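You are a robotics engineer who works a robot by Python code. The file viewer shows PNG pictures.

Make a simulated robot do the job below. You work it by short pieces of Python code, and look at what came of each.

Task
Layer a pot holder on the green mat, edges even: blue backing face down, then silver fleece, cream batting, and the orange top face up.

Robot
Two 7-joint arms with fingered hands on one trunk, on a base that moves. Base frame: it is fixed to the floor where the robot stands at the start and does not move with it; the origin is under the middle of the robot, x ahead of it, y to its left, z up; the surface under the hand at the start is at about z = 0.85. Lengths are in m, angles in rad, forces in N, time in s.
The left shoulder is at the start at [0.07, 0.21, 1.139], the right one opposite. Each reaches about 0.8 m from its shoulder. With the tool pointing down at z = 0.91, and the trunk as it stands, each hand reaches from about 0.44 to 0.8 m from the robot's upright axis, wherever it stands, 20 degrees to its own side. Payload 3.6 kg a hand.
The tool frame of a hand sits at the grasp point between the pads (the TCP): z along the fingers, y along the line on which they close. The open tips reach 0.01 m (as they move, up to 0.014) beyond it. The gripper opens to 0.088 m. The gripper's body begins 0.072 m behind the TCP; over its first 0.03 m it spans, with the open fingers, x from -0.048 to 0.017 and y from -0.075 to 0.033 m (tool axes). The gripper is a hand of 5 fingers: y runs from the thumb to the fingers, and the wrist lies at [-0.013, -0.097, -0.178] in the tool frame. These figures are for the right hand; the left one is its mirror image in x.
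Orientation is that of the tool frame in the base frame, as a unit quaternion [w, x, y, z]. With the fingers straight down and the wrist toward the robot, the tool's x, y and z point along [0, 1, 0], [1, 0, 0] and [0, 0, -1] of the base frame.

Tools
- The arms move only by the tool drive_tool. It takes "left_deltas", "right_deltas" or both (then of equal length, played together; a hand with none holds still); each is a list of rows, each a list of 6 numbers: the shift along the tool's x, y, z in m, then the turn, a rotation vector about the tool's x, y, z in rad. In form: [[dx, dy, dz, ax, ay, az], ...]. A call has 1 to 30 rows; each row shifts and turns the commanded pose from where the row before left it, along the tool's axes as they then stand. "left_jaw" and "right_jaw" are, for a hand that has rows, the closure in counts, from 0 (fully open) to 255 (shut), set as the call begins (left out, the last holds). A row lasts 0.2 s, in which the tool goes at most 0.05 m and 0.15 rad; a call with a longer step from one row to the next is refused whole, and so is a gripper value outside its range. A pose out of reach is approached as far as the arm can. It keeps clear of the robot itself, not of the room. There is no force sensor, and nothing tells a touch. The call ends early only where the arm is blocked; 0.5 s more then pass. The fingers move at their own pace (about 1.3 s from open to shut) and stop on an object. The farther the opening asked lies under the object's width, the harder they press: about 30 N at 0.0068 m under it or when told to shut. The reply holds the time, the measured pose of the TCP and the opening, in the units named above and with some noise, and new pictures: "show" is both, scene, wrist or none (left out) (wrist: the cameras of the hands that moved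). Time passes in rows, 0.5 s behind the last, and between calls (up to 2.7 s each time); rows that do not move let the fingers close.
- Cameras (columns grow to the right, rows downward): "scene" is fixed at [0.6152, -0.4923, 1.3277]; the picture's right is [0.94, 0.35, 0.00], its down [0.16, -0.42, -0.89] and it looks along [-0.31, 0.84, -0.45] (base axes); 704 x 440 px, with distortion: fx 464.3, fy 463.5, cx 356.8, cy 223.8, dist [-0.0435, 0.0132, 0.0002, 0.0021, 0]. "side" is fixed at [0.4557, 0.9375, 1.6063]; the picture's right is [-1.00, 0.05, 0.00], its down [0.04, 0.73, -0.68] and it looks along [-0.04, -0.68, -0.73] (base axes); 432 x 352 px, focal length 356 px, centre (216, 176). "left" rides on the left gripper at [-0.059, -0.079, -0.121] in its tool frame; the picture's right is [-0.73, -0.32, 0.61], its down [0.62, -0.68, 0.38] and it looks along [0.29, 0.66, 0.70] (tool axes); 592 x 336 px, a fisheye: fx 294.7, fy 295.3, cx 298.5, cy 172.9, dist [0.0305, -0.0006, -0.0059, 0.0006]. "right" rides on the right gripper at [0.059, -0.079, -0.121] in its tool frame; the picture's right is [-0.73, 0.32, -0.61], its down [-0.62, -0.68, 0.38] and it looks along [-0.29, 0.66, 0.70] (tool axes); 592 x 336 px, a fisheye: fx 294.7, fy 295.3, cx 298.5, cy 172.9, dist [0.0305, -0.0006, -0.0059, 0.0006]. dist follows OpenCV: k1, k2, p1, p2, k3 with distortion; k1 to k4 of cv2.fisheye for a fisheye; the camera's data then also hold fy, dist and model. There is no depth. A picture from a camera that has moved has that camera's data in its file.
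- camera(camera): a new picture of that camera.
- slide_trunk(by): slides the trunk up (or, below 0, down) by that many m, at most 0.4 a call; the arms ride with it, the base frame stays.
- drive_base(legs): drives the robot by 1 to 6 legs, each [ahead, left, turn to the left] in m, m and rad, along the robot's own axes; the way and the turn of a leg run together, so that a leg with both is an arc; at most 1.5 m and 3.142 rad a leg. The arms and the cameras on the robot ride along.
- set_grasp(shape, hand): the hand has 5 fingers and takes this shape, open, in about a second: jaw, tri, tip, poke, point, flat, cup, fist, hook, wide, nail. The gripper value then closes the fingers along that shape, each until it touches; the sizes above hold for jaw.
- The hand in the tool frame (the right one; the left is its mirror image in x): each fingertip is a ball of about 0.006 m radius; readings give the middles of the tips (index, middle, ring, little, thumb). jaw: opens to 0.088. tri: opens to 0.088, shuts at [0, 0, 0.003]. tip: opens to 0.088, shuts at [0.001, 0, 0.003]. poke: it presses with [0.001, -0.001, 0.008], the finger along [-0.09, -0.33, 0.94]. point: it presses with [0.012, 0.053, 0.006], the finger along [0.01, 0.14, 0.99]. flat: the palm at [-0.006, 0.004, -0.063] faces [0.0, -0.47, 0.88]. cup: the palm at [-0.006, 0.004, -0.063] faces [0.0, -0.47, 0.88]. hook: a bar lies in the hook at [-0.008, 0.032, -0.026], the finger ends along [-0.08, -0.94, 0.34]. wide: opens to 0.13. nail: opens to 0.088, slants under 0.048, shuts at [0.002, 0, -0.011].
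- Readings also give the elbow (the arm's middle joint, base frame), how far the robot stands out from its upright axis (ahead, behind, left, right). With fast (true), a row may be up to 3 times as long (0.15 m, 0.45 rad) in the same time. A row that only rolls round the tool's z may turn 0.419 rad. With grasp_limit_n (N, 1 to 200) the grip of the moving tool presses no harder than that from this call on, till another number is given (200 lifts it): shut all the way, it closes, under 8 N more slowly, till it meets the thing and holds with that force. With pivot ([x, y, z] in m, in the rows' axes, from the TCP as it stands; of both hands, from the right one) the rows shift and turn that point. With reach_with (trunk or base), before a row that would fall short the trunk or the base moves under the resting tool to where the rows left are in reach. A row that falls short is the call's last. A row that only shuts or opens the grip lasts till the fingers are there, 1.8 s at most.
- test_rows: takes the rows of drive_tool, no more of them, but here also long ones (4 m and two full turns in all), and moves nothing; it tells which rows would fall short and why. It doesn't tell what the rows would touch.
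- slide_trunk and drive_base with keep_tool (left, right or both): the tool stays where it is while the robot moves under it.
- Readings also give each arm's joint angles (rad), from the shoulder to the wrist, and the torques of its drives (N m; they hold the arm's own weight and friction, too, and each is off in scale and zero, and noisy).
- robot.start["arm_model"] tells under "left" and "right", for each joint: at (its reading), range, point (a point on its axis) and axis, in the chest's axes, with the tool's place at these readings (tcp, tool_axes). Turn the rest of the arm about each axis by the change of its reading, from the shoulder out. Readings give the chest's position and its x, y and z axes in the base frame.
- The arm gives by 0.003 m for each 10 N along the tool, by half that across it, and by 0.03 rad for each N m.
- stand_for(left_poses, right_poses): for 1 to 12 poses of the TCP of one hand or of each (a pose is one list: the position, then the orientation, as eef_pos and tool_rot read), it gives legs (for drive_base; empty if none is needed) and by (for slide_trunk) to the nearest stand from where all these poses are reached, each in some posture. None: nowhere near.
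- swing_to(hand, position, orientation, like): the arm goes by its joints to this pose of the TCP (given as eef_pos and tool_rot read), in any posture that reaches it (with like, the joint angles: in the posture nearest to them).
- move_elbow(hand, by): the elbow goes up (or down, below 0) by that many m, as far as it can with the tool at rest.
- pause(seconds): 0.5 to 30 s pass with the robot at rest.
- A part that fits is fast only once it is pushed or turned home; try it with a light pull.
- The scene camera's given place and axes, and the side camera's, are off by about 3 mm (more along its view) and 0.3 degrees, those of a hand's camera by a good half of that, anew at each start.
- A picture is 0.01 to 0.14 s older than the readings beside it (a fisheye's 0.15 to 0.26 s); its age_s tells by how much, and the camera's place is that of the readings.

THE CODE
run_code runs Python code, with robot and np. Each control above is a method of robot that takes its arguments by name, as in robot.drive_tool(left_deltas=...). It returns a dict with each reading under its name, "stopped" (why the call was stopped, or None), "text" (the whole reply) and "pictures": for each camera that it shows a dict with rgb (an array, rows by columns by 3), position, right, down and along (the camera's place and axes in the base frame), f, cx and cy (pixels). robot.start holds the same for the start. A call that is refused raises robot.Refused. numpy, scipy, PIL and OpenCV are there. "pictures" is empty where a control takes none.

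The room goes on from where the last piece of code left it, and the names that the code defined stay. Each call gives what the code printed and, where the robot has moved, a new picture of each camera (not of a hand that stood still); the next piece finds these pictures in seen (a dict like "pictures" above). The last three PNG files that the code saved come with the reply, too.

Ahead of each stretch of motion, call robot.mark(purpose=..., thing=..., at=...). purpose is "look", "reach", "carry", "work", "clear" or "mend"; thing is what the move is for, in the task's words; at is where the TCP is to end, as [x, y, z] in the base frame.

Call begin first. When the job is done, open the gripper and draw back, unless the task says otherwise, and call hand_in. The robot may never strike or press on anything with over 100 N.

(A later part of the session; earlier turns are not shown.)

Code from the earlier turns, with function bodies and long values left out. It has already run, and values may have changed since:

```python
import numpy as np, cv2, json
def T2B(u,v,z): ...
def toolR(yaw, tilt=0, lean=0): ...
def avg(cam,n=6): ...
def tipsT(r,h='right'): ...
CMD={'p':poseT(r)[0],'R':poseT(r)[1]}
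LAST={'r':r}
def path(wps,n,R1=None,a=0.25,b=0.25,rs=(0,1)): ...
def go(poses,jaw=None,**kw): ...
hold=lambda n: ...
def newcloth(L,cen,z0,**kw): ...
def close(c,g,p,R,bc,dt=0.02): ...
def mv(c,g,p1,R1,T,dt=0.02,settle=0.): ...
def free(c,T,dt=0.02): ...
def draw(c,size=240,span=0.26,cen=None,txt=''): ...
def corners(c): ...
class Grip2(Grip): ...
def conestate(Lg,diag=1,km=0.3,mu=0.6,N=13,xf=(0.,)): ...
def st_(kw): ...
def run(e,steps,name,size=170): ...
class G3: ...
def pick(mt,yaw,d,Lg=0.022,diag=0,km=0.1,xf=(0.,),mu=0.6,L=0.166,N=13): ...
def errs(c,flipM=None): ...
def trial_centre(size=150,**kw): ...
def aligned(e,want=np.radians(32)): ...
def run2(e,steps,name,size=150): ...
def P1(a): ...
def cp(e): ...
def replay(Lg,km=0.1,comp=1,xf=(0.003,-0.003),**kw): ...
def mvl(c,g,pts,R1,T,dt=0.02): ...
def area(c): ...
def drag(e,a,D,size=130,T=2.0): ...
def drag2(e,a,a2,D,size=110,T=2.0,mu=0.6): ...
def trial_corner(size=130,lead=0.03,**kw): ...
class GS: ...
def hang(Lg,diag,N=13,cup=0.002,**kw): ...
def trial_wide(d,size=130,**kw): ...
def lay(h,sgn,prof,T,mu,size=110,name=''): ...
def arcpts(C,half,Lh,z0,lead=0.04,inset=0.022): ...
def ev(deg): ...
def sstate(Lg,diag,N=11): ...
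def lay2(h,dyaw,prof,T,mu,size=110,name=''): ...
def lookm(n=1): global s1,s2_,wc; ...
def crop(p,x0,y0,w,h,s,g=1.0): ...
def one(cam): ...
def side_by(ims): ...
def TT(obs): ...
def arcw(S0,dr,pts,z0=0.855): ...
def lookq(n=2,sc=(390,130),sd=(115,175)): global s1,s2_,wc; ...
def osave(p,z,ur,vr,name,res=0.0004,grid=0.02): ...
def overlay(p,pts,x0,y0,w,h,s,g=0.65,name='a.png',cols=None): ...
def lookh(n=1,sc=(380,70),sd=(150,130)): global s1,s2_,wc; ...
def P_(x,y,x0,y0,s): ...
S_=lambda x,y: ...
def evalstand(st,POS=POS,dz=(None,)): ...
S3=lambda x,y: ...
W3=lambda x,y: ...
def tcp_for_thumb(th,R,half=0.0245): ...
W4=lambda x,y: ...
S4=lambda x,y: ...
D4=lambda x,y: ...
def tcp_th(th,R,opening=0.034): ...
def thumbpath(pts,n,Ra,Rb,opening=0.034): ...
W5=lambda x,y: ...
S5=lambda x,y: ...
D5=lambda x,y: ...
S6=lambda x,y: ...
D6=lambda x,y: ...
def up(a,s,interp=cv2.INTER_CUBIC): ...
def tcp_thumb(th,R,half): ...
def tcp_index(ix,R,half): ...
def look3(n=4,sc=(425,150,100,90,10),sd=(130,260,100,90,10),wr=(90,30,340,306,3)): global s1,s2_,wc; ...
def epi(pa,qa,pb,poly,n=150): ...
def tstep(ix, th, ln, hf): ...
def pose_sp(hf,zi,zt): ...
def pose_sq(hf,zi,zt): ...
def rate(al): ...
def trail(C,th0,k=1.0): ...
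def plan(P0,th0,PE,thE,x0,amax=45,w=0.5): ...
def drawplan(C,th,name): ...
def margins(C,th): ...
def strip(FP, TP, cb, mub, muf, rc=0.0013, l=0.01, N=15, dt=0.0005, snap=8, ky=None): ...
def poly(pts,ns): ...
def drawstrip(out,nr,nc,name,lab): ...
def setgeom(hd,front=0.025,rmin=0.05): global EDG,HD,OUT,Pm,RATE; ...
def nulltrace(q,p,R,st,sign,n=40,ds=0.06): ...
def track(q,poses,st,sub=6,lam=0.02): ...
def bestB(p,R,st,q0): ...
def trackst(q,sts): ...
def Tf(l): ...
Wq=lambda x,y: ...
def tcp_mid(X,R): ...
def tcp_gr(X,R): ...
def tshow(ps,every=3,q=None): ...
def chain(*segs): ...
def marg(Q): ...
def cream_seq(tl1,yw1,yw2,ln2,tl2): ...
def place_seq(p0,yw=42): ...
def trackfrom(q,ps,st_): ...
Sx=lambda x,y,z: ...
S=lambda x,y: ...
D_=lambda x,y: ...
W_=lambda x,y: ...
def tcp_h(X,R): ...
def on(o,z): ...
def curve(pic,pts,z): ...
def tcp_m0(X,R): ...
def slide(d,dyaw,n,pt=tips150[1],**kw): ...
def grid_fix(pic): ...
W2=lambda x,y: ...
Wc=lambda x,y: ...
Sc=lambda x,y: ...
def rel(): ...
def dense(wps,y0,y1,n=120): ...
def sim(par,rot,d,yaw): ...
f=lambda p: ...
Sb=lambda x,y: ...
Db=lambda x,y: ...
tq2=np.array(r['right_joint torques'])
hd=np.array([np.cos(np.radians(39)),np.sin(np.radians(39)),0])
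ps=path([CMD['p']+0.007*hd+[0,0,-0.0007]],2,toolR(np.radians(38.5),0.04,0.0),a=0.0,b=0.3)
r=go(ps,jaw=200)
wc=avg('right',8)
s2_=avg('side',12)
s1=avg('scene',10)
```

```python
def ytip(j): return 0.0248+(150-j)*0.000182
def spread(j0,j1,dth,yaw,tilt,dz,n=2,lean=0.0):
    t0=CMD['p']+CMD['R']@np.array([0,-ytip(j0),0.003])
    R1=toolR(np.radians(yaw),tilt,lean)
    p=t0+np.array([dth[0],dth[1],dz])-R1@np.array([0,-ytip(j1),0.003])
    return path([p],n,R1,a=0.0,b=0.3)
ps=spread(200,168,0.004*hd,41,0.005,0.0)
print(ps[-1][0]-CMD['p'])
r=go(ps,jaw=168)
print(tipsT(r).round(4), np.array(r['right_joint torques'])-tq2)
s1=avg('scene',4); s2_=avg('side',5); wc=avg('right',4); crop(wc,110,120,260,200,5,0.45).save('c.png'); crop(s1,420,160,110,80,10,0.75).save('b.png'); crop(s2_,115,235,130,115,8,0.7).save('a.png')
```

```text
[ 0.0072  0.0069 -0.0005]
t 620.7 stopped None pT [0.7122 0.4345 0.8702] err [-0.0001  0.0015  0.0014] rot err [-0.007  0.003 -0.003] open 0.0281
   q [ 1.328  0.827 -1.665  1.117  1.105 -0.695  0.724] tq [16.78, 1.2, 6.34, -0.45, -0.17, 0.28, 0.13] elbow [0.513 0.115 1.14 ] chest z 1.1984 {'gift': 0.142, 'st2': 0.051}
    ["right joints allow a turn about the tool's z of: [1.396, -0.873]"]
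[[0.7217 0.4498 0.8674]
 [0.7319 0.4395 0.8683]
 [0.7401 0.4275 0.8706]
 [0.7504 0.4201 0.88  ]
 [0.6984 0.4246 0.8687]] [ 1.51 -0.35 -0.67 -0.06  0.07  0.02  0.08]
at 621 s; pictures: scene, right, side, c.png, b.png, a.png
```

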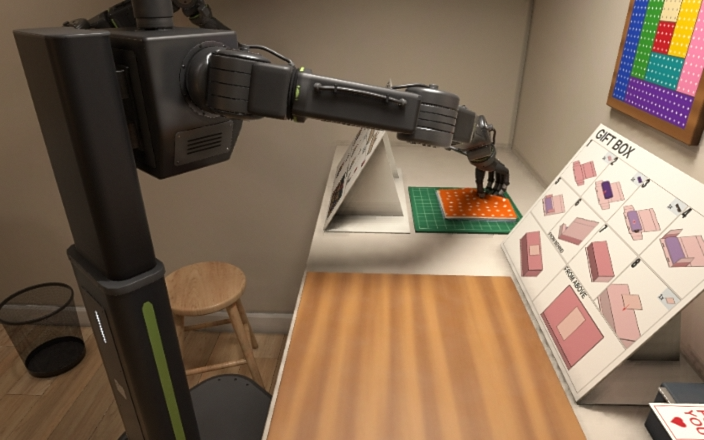

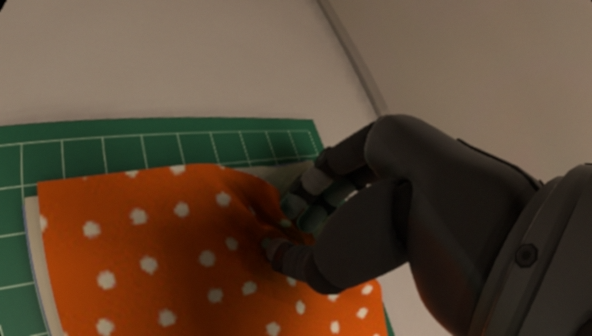

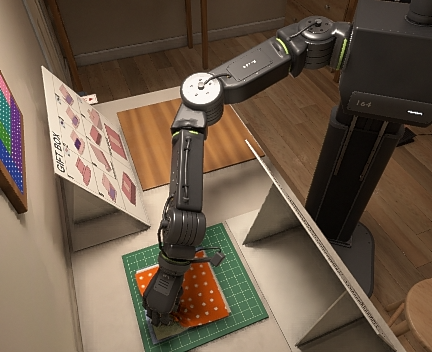

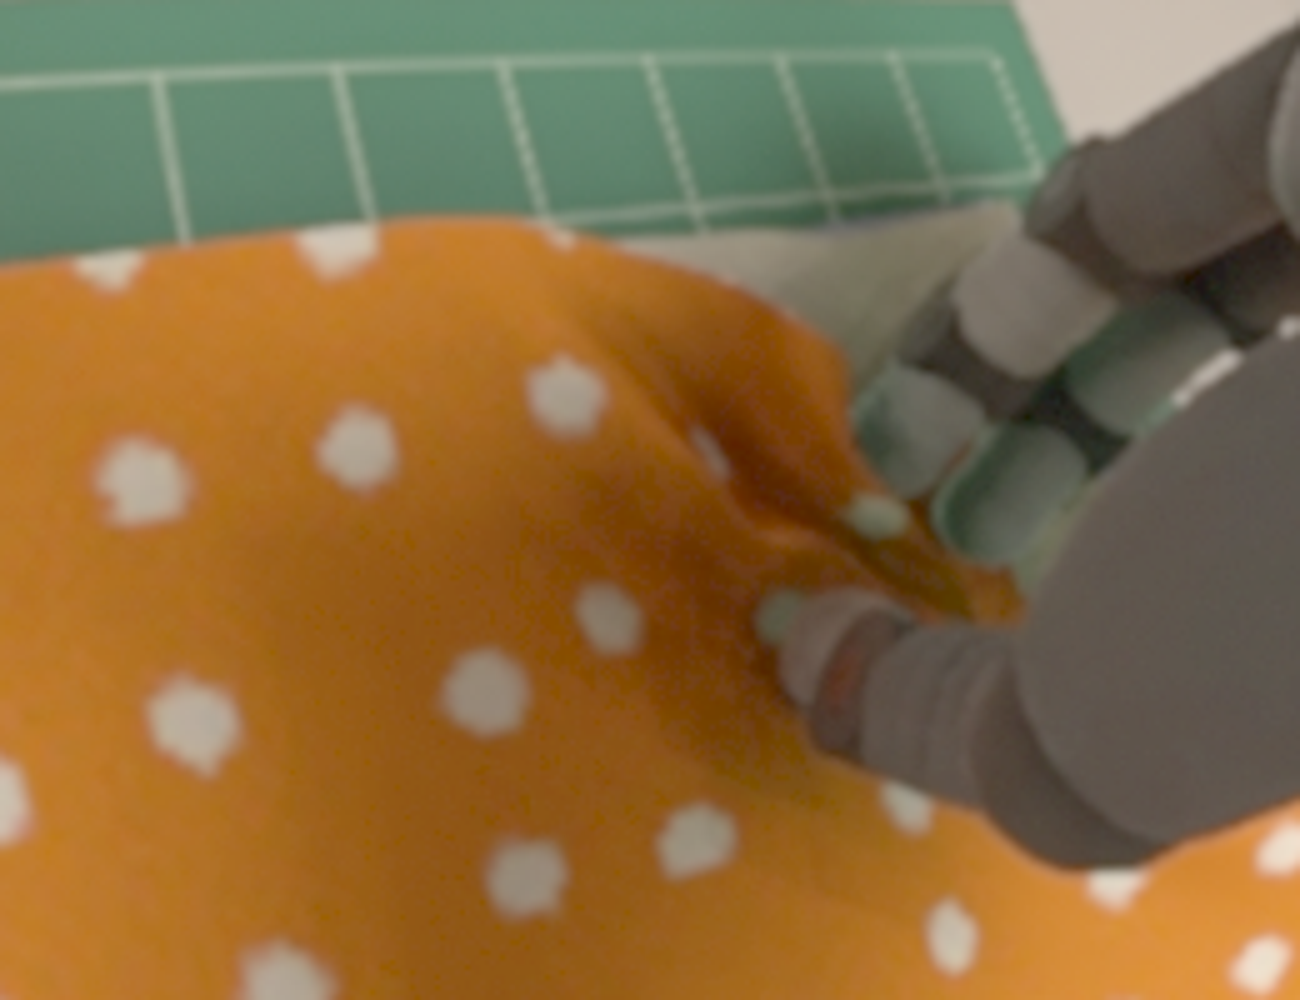

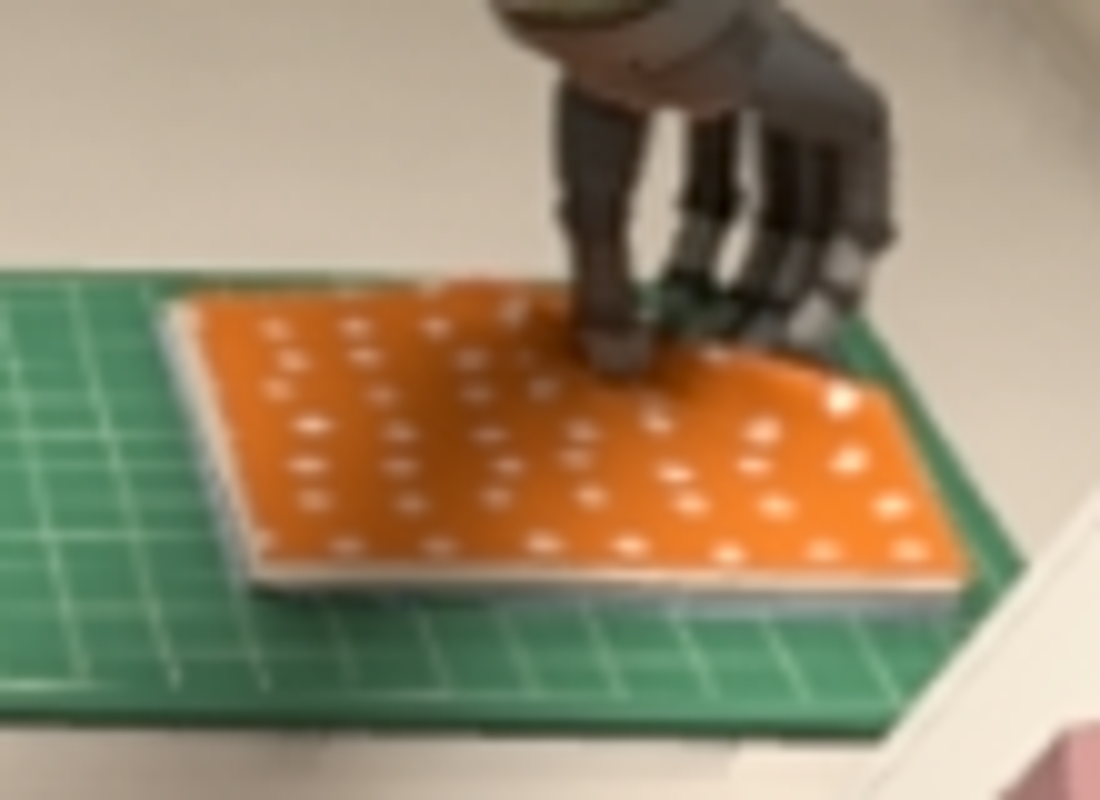

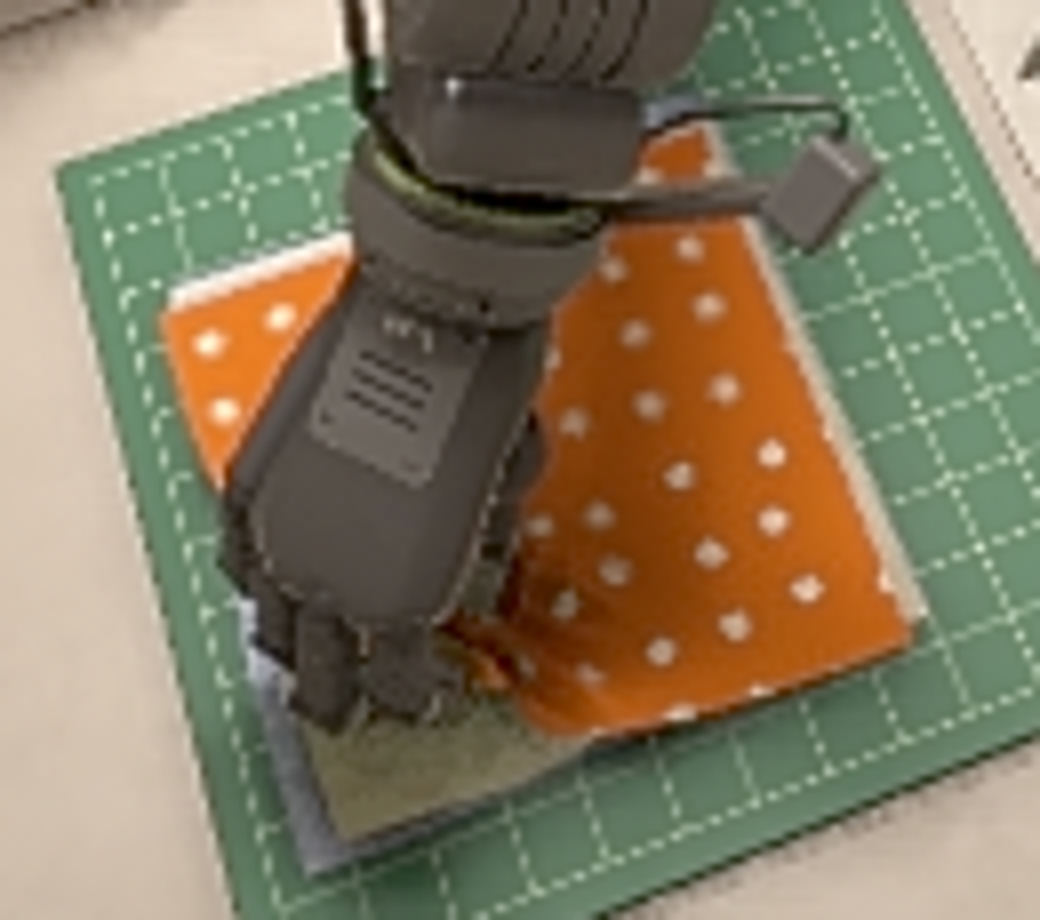

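```python
print(np.array(r['right_fingertips']))
s2_=avg('side',12); wc=avg('right',6); s1=avg('scene',8)
osave(wc,0.865,(0.66,0.78),(0.39,0.50),'c.png',res=0.00012,grid=0.01)
osave(s2_,0.865,(0.66,0.78),(0.39,0.50),'a.png',res=0.00012,grid=0.01)
crop(wc,250,140,100,110,10,0.42).save('b.png')
```

```text
[[ 0.0052  0.0172  0.003 ]
 [-0.0092  0.0181  0.0021]
 [-0.0236  0.0164 -0.0003]
 [-0.036   0.0194 -0.0097]
 [ 0.0016 -0.0169  0.0013]]
at 621 s; pictures: c.png, a.png, b.png
```

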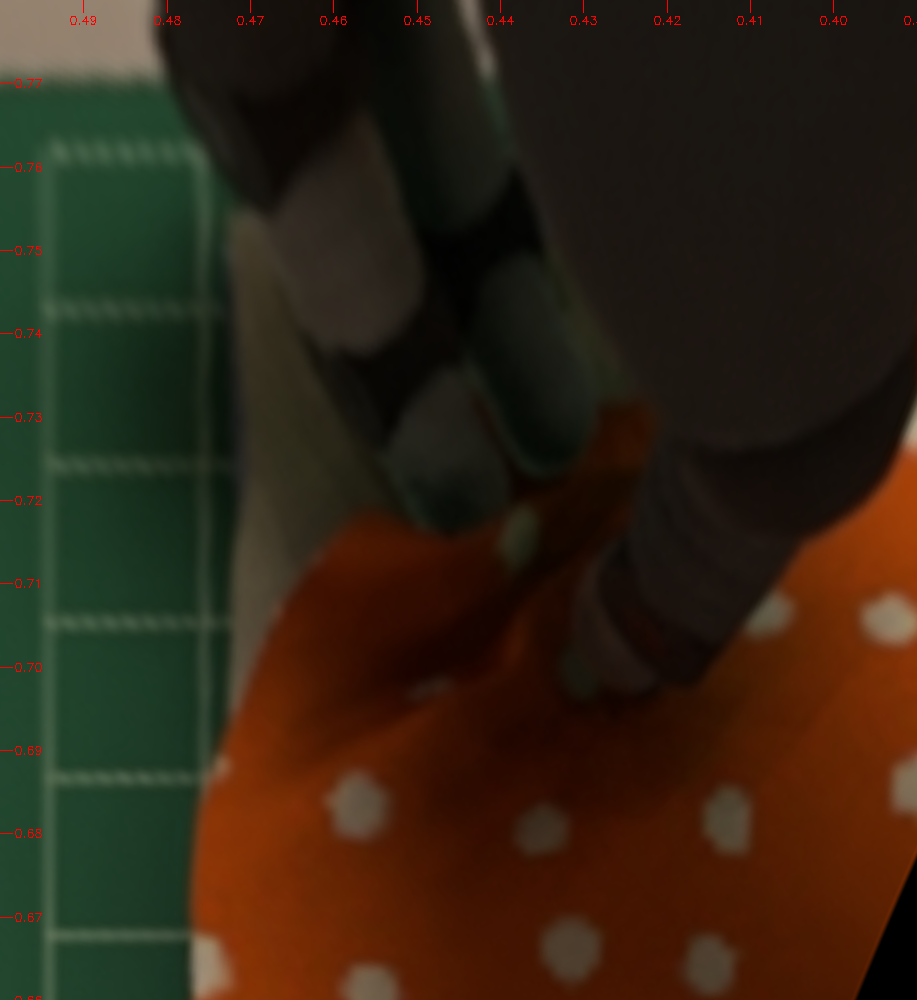

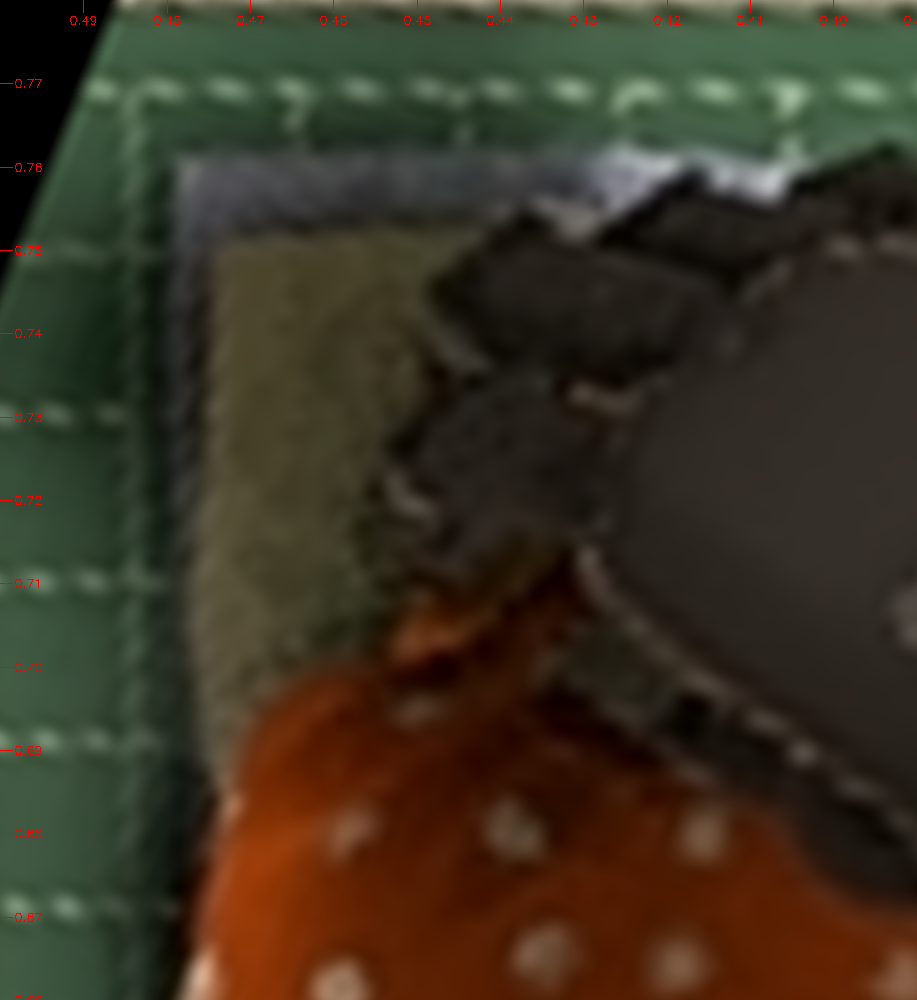

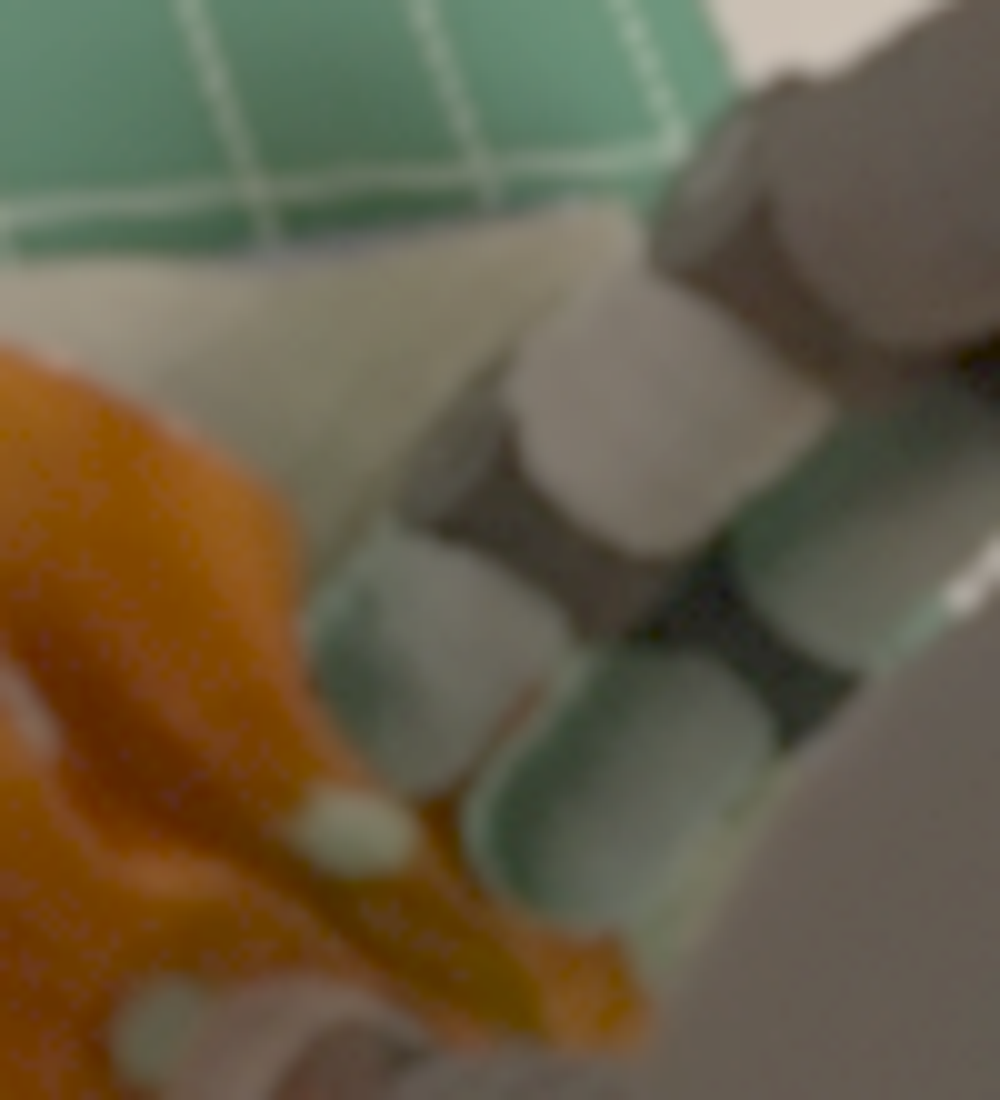

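```python
r=go(hold(2),jaw=135,grasp_limit_n=200)
print(tipsT(r).round(4), np.array(r['right_joint torques'])-tq2); print(np.array(r['right_fingertips']))
s1=avg('scene',4); s2_=avg('side',5); wc=avg('right',4); crop(wc,110,120,260,200,5,0.45).save('c.png'); crop(s1,420,160,110,80,10,0.75).save('b.png'); crop(s2_,115,235,130,115,8,0.7).save('a.png')
```

```text
t 623.1 stopped None pT [0.7128 0.4346 0.8701] err [0.0005 0.0016 0.0013] rot err [-0.004  0.005 -0.003] open 0.0275
   q [ 1.326  0.829 -1.665  1.119  1.101 -0.693  0.724] tq [16.73, 2.11, 6.03, -0.25, -0.2, 0.21, 0.11] elbow [0.513 0.115 1.14 ] chest z 1.1984 {'gift': 0.142, 'st2': 0.051}
    ["right joints allow a turn about the tool's z of: [1.396, -0.873]"]
[[0.7212 0.4487 0.8688]
 [0.7345 0.4425 0.8688]
 [0.7432 0.4316 0.8693]
 [0.7528 0.4229 0.8802]
 [0.7075 0.4321 0.871 ]] [ 1.46  0.56 -0.98  0.14  0.04 -0.05  0.06]
[[ 0.005   0.0156  0.0015]
 [-0.0084  0.0215  0.0015]
 [-0.0223  0.0209  0.0009]
 [-0.0351  0.0225 -0.0101]
 [ 0.0016 -0.0056 -0.0009]]
at 624 s; pictures: scene, right, side, c.png, b.png, a.png
```

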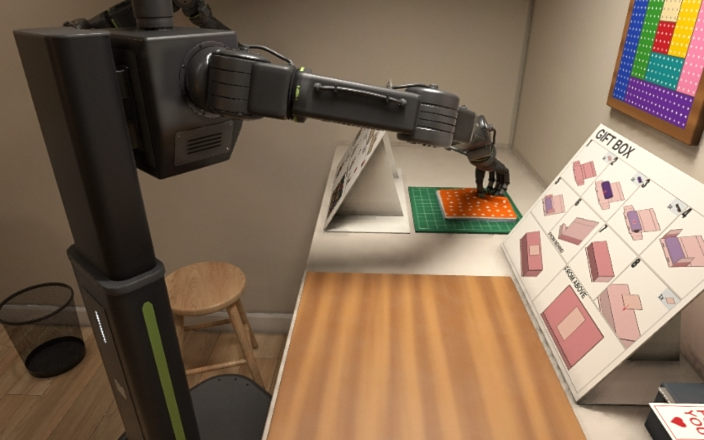

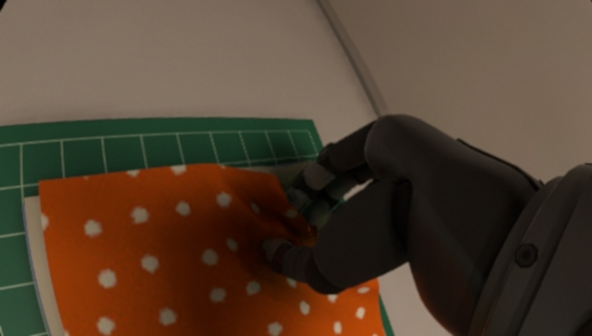

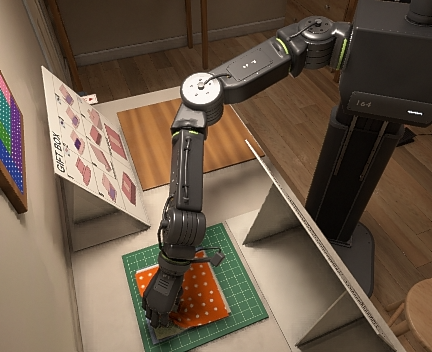

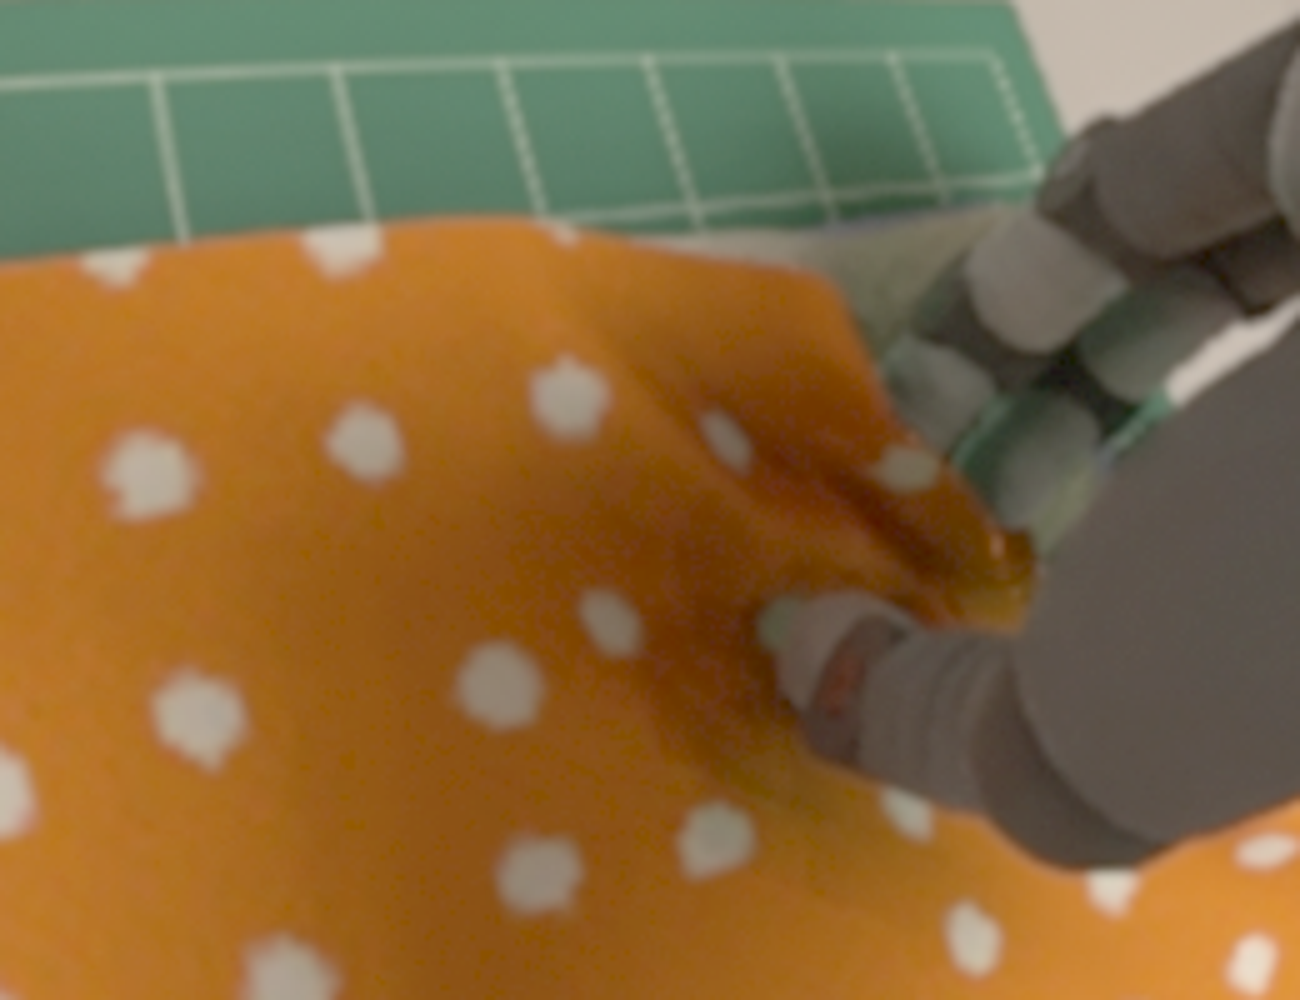

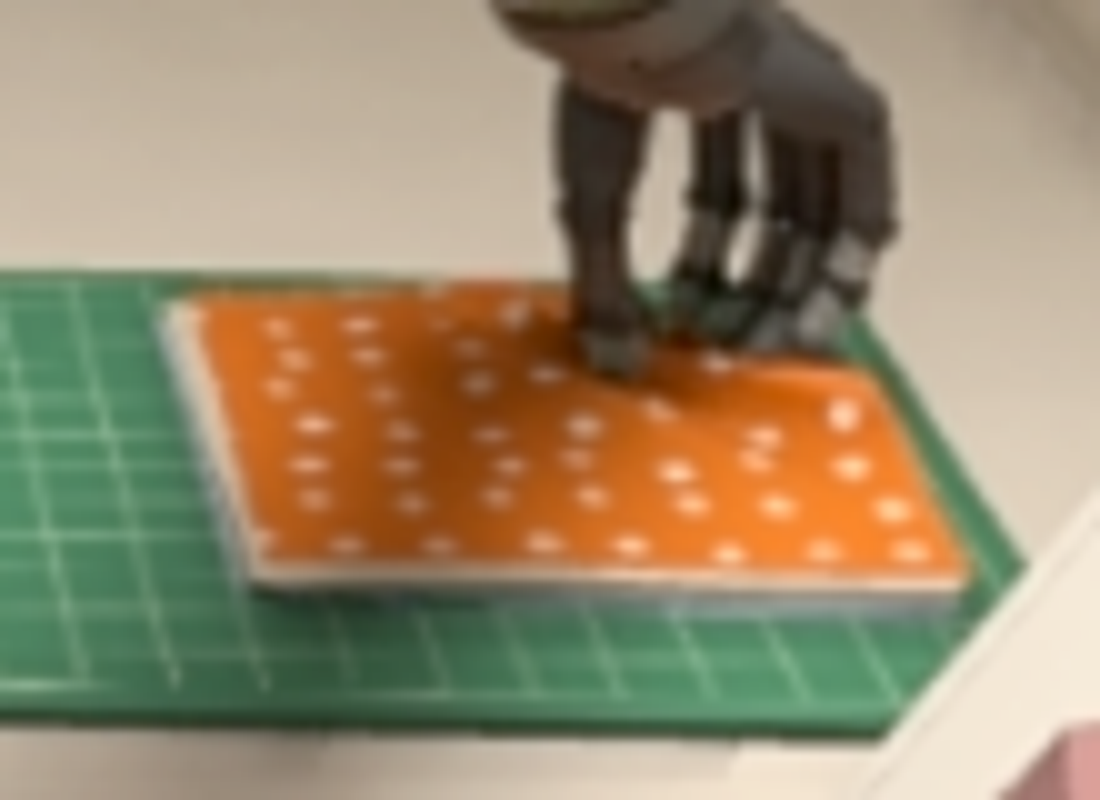

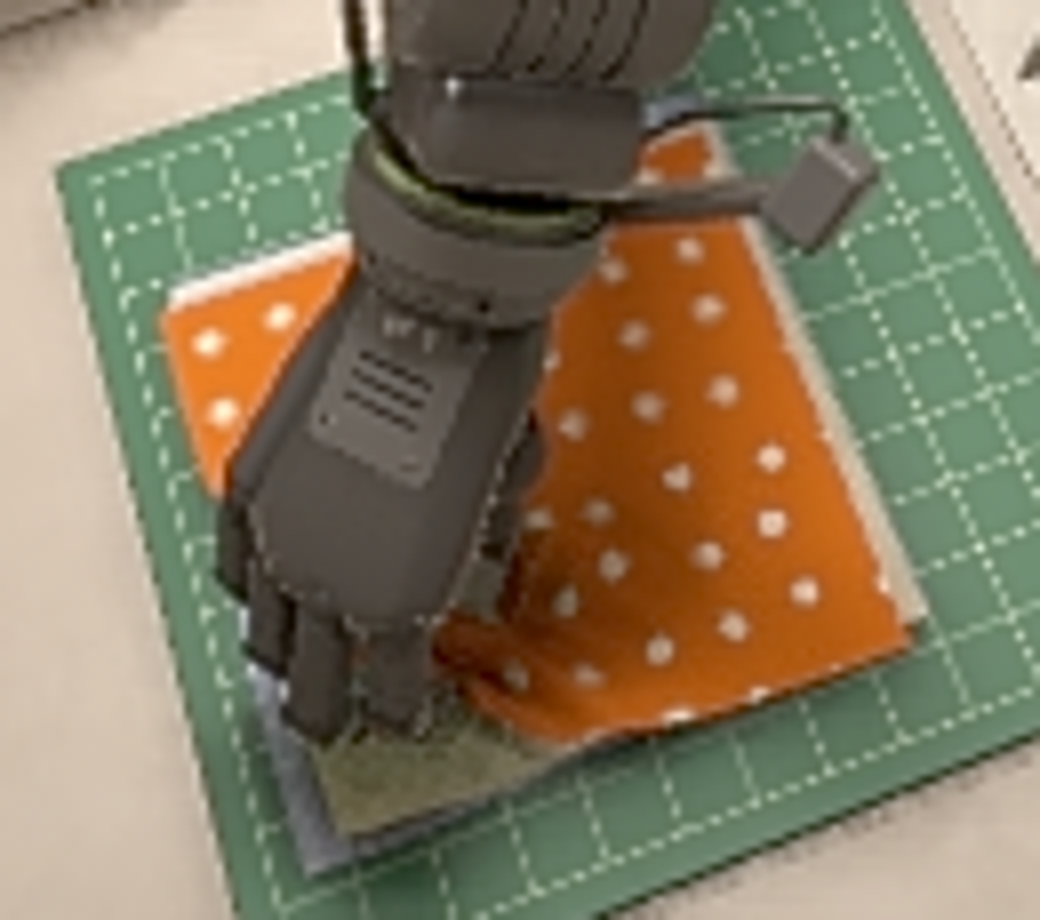

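```python
r=robot.pause(seconds=0.5); LAST['r']=r
print(r['right_opening']); print(np.array(r['right_fingertips'])); print(tipsT(r).round(4)); print(r['text'][:300])
s2_=avg('side',12); wc=avg('right',6); s1=avg('scene',8)
crop(wc,210,140,140,130,8,0.42).save('c.png'); crop(s2_,135,290,60,50,18,0.55).save('a.png'); crop(s1,465,175,55,40,20,0.6).save('b.png')
```

```text
0.0219
[[ 0.006   0.0175  0.0023]
 [-0.0088  0.0194  0.0022]
 [-0.0233  0.0137  0.0004]
 [-0.036   0.015  -0.0101]
 [ 0.0003 -0.0149  0.0019]]
[[0.7207 0.4523 0.8678]
 [0.7318 0.4424 0.8678]
 [0.7371 0.4277 0.8695]
 [0.7464 0.4189 0.88  ]
 [0.7    0.4267 0.8679]]
clock: 624.2
left_eef_pos: [-0.2373, 0.6828, 1.1575]
left_tool_rot: [0.0, 0.181, 0.983, -0.001]
left_opening: 0.0879
left_shape: jaw
left_fingertips: [[-0.0047, 0.0484, 0.0016], [0.0081, 0.0497, 0.0029], [0.0235, 0.0508, 0.0], [0.0361, 0.0492, -0.0159], [-0.0003, -0.0503, 0.0011]]
left_joint angles:
at 624 s; pictures: scene, side, c.png, a.png, b.png
```

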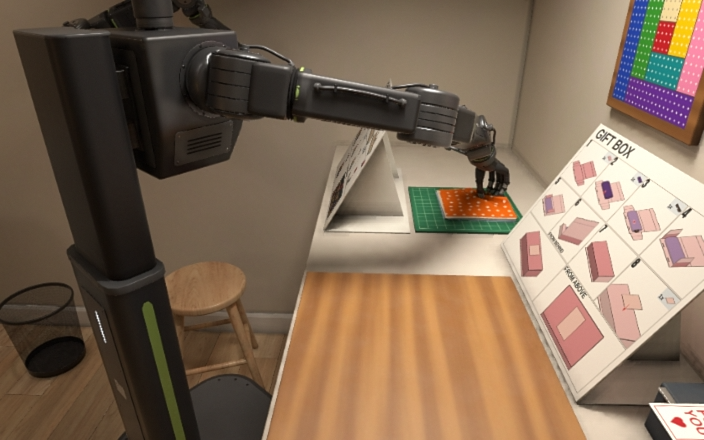

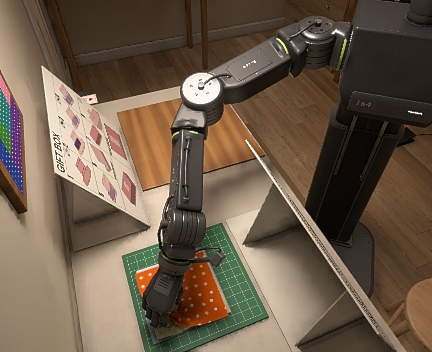

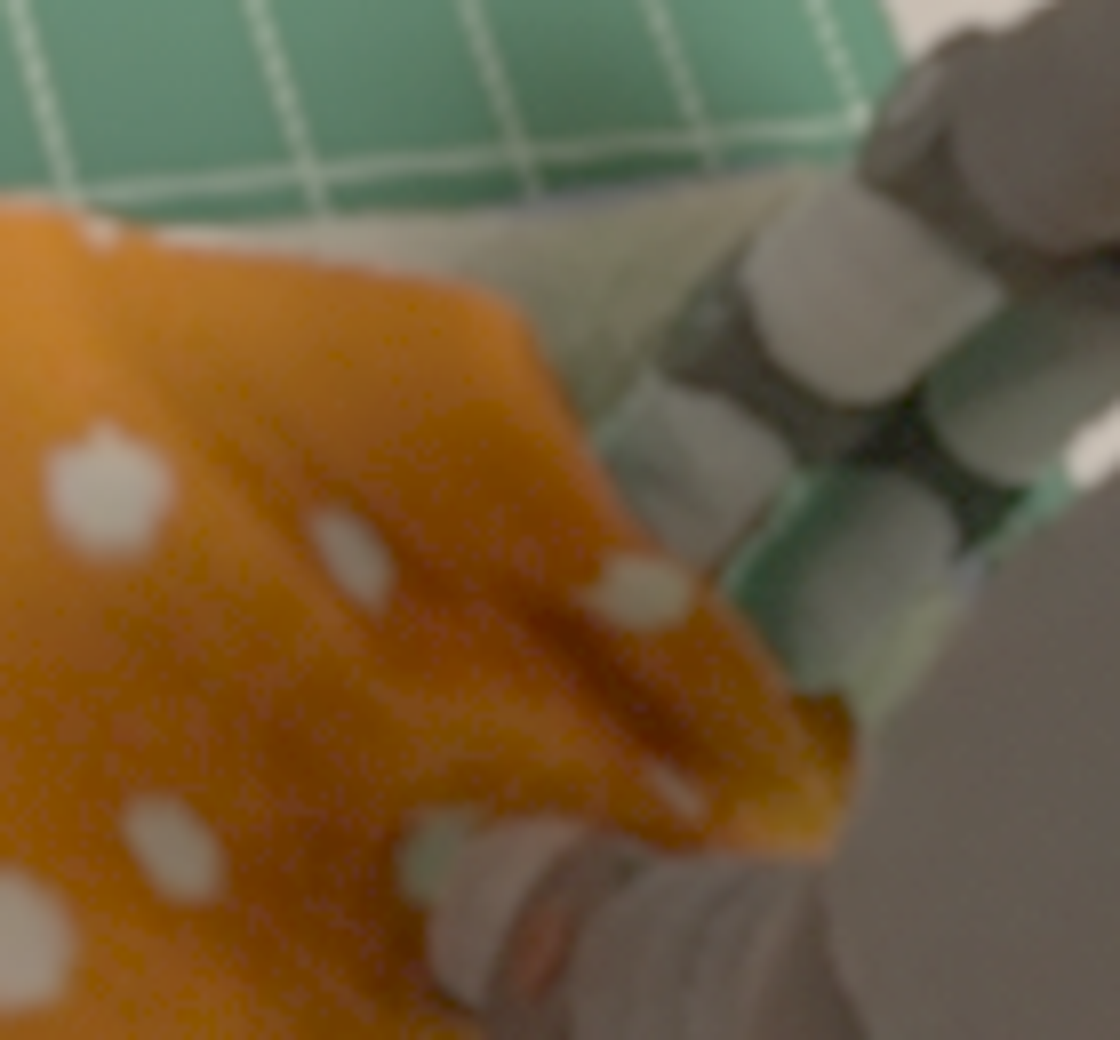

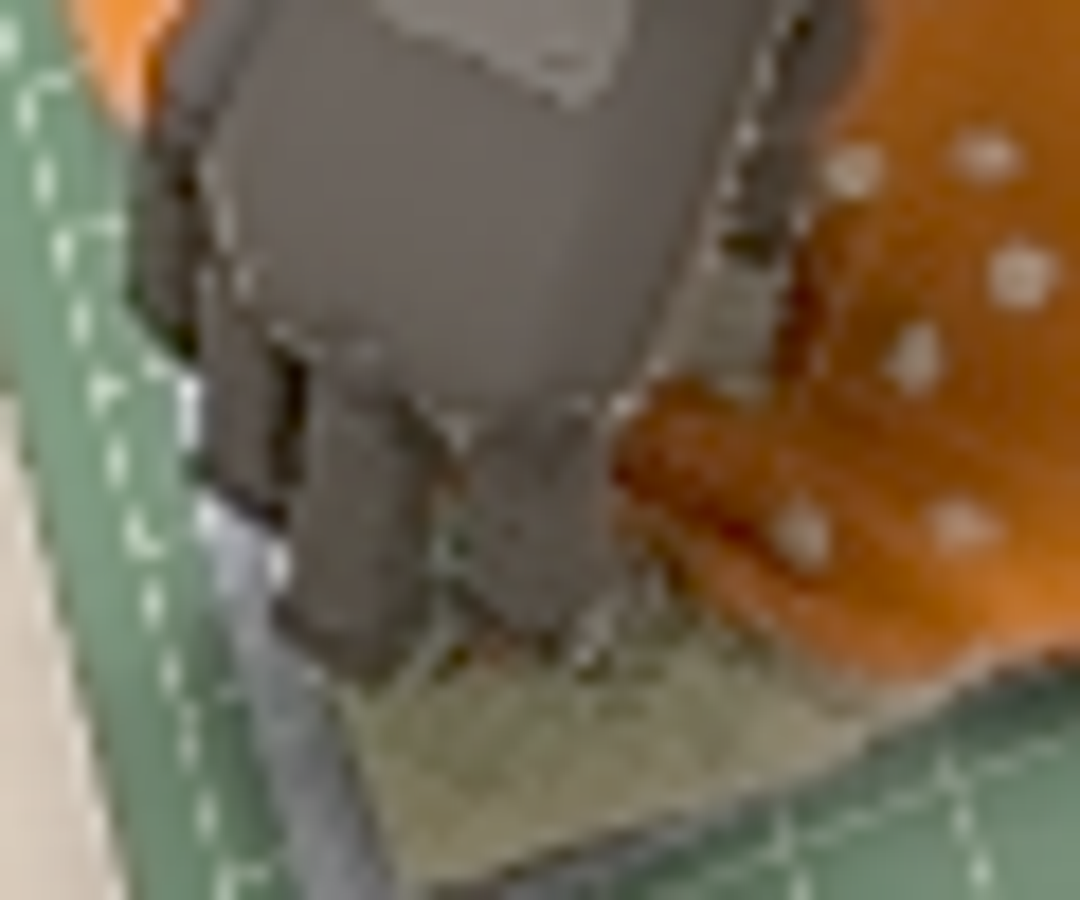

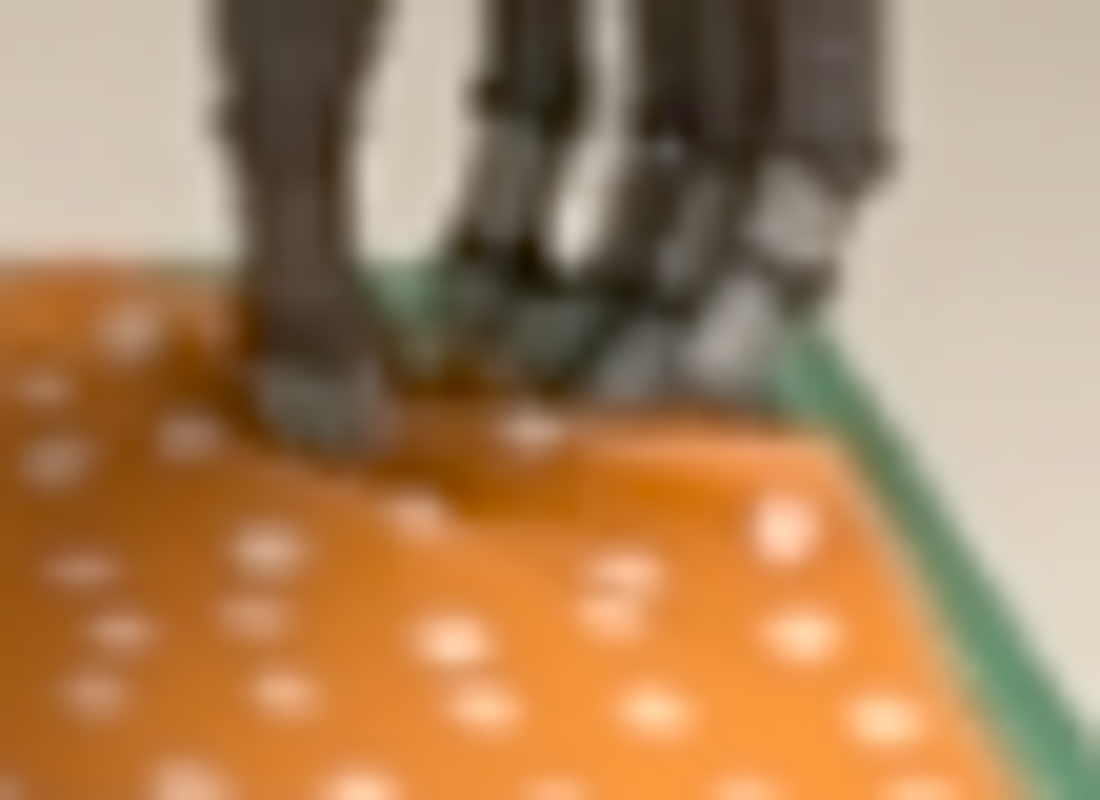

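```python
robot.mark(purpose='clear',thing='orange top',at=T2B(*(CMD['p']+[0,0,0.028])).round(3).tolist())
r=go(path([CMD['p']+[0,0,0.028]],5,a=0.15,b=0.4))
print(np.array(r['right_fingertips']))
s1=avg('scene',6); s2_=avg('side',8); wc=avg('right',5); crop(wc,110,136,260,200,5,0.45).save('c.png'); crop(s1,420,160,110,80,10,0.75).save('b.png'); crop(s2_,115,235,130,115,8,0.7).save('a.png')
```

```text
t 625.6 stopped None pT [0.7111 0.4341 0.8983] err [-0.0012  0.0011  0.0015] rot err [-0.004  0.005 -0.003] open 0.0395
   q [ 1.37   0.86  -1.646  1.173  1.112 -0.756  0.714] tq [17.63, 1.93, 6.75, -0.3, -0.13, 0.23, 0.06] elbow [0.515 0.104 1.149] chest z 1.1984 {'gift': 0.15, 'st2': 0.057}
    ["right joints allow a turn about the tool's z of: [1.396, -0.873]"]
[[ 0.0047  0.0262  0.0037]
 [-0.0094  0.0252  0.0036]
 [-0.0234  0.0269  0.0012]
 [-0.0361  0.0286 -0.0109]
 [ 0.     -0.027   0.0024]]
at 626 s; pictures: scene, right, side, c.png, b.png, a.png
```

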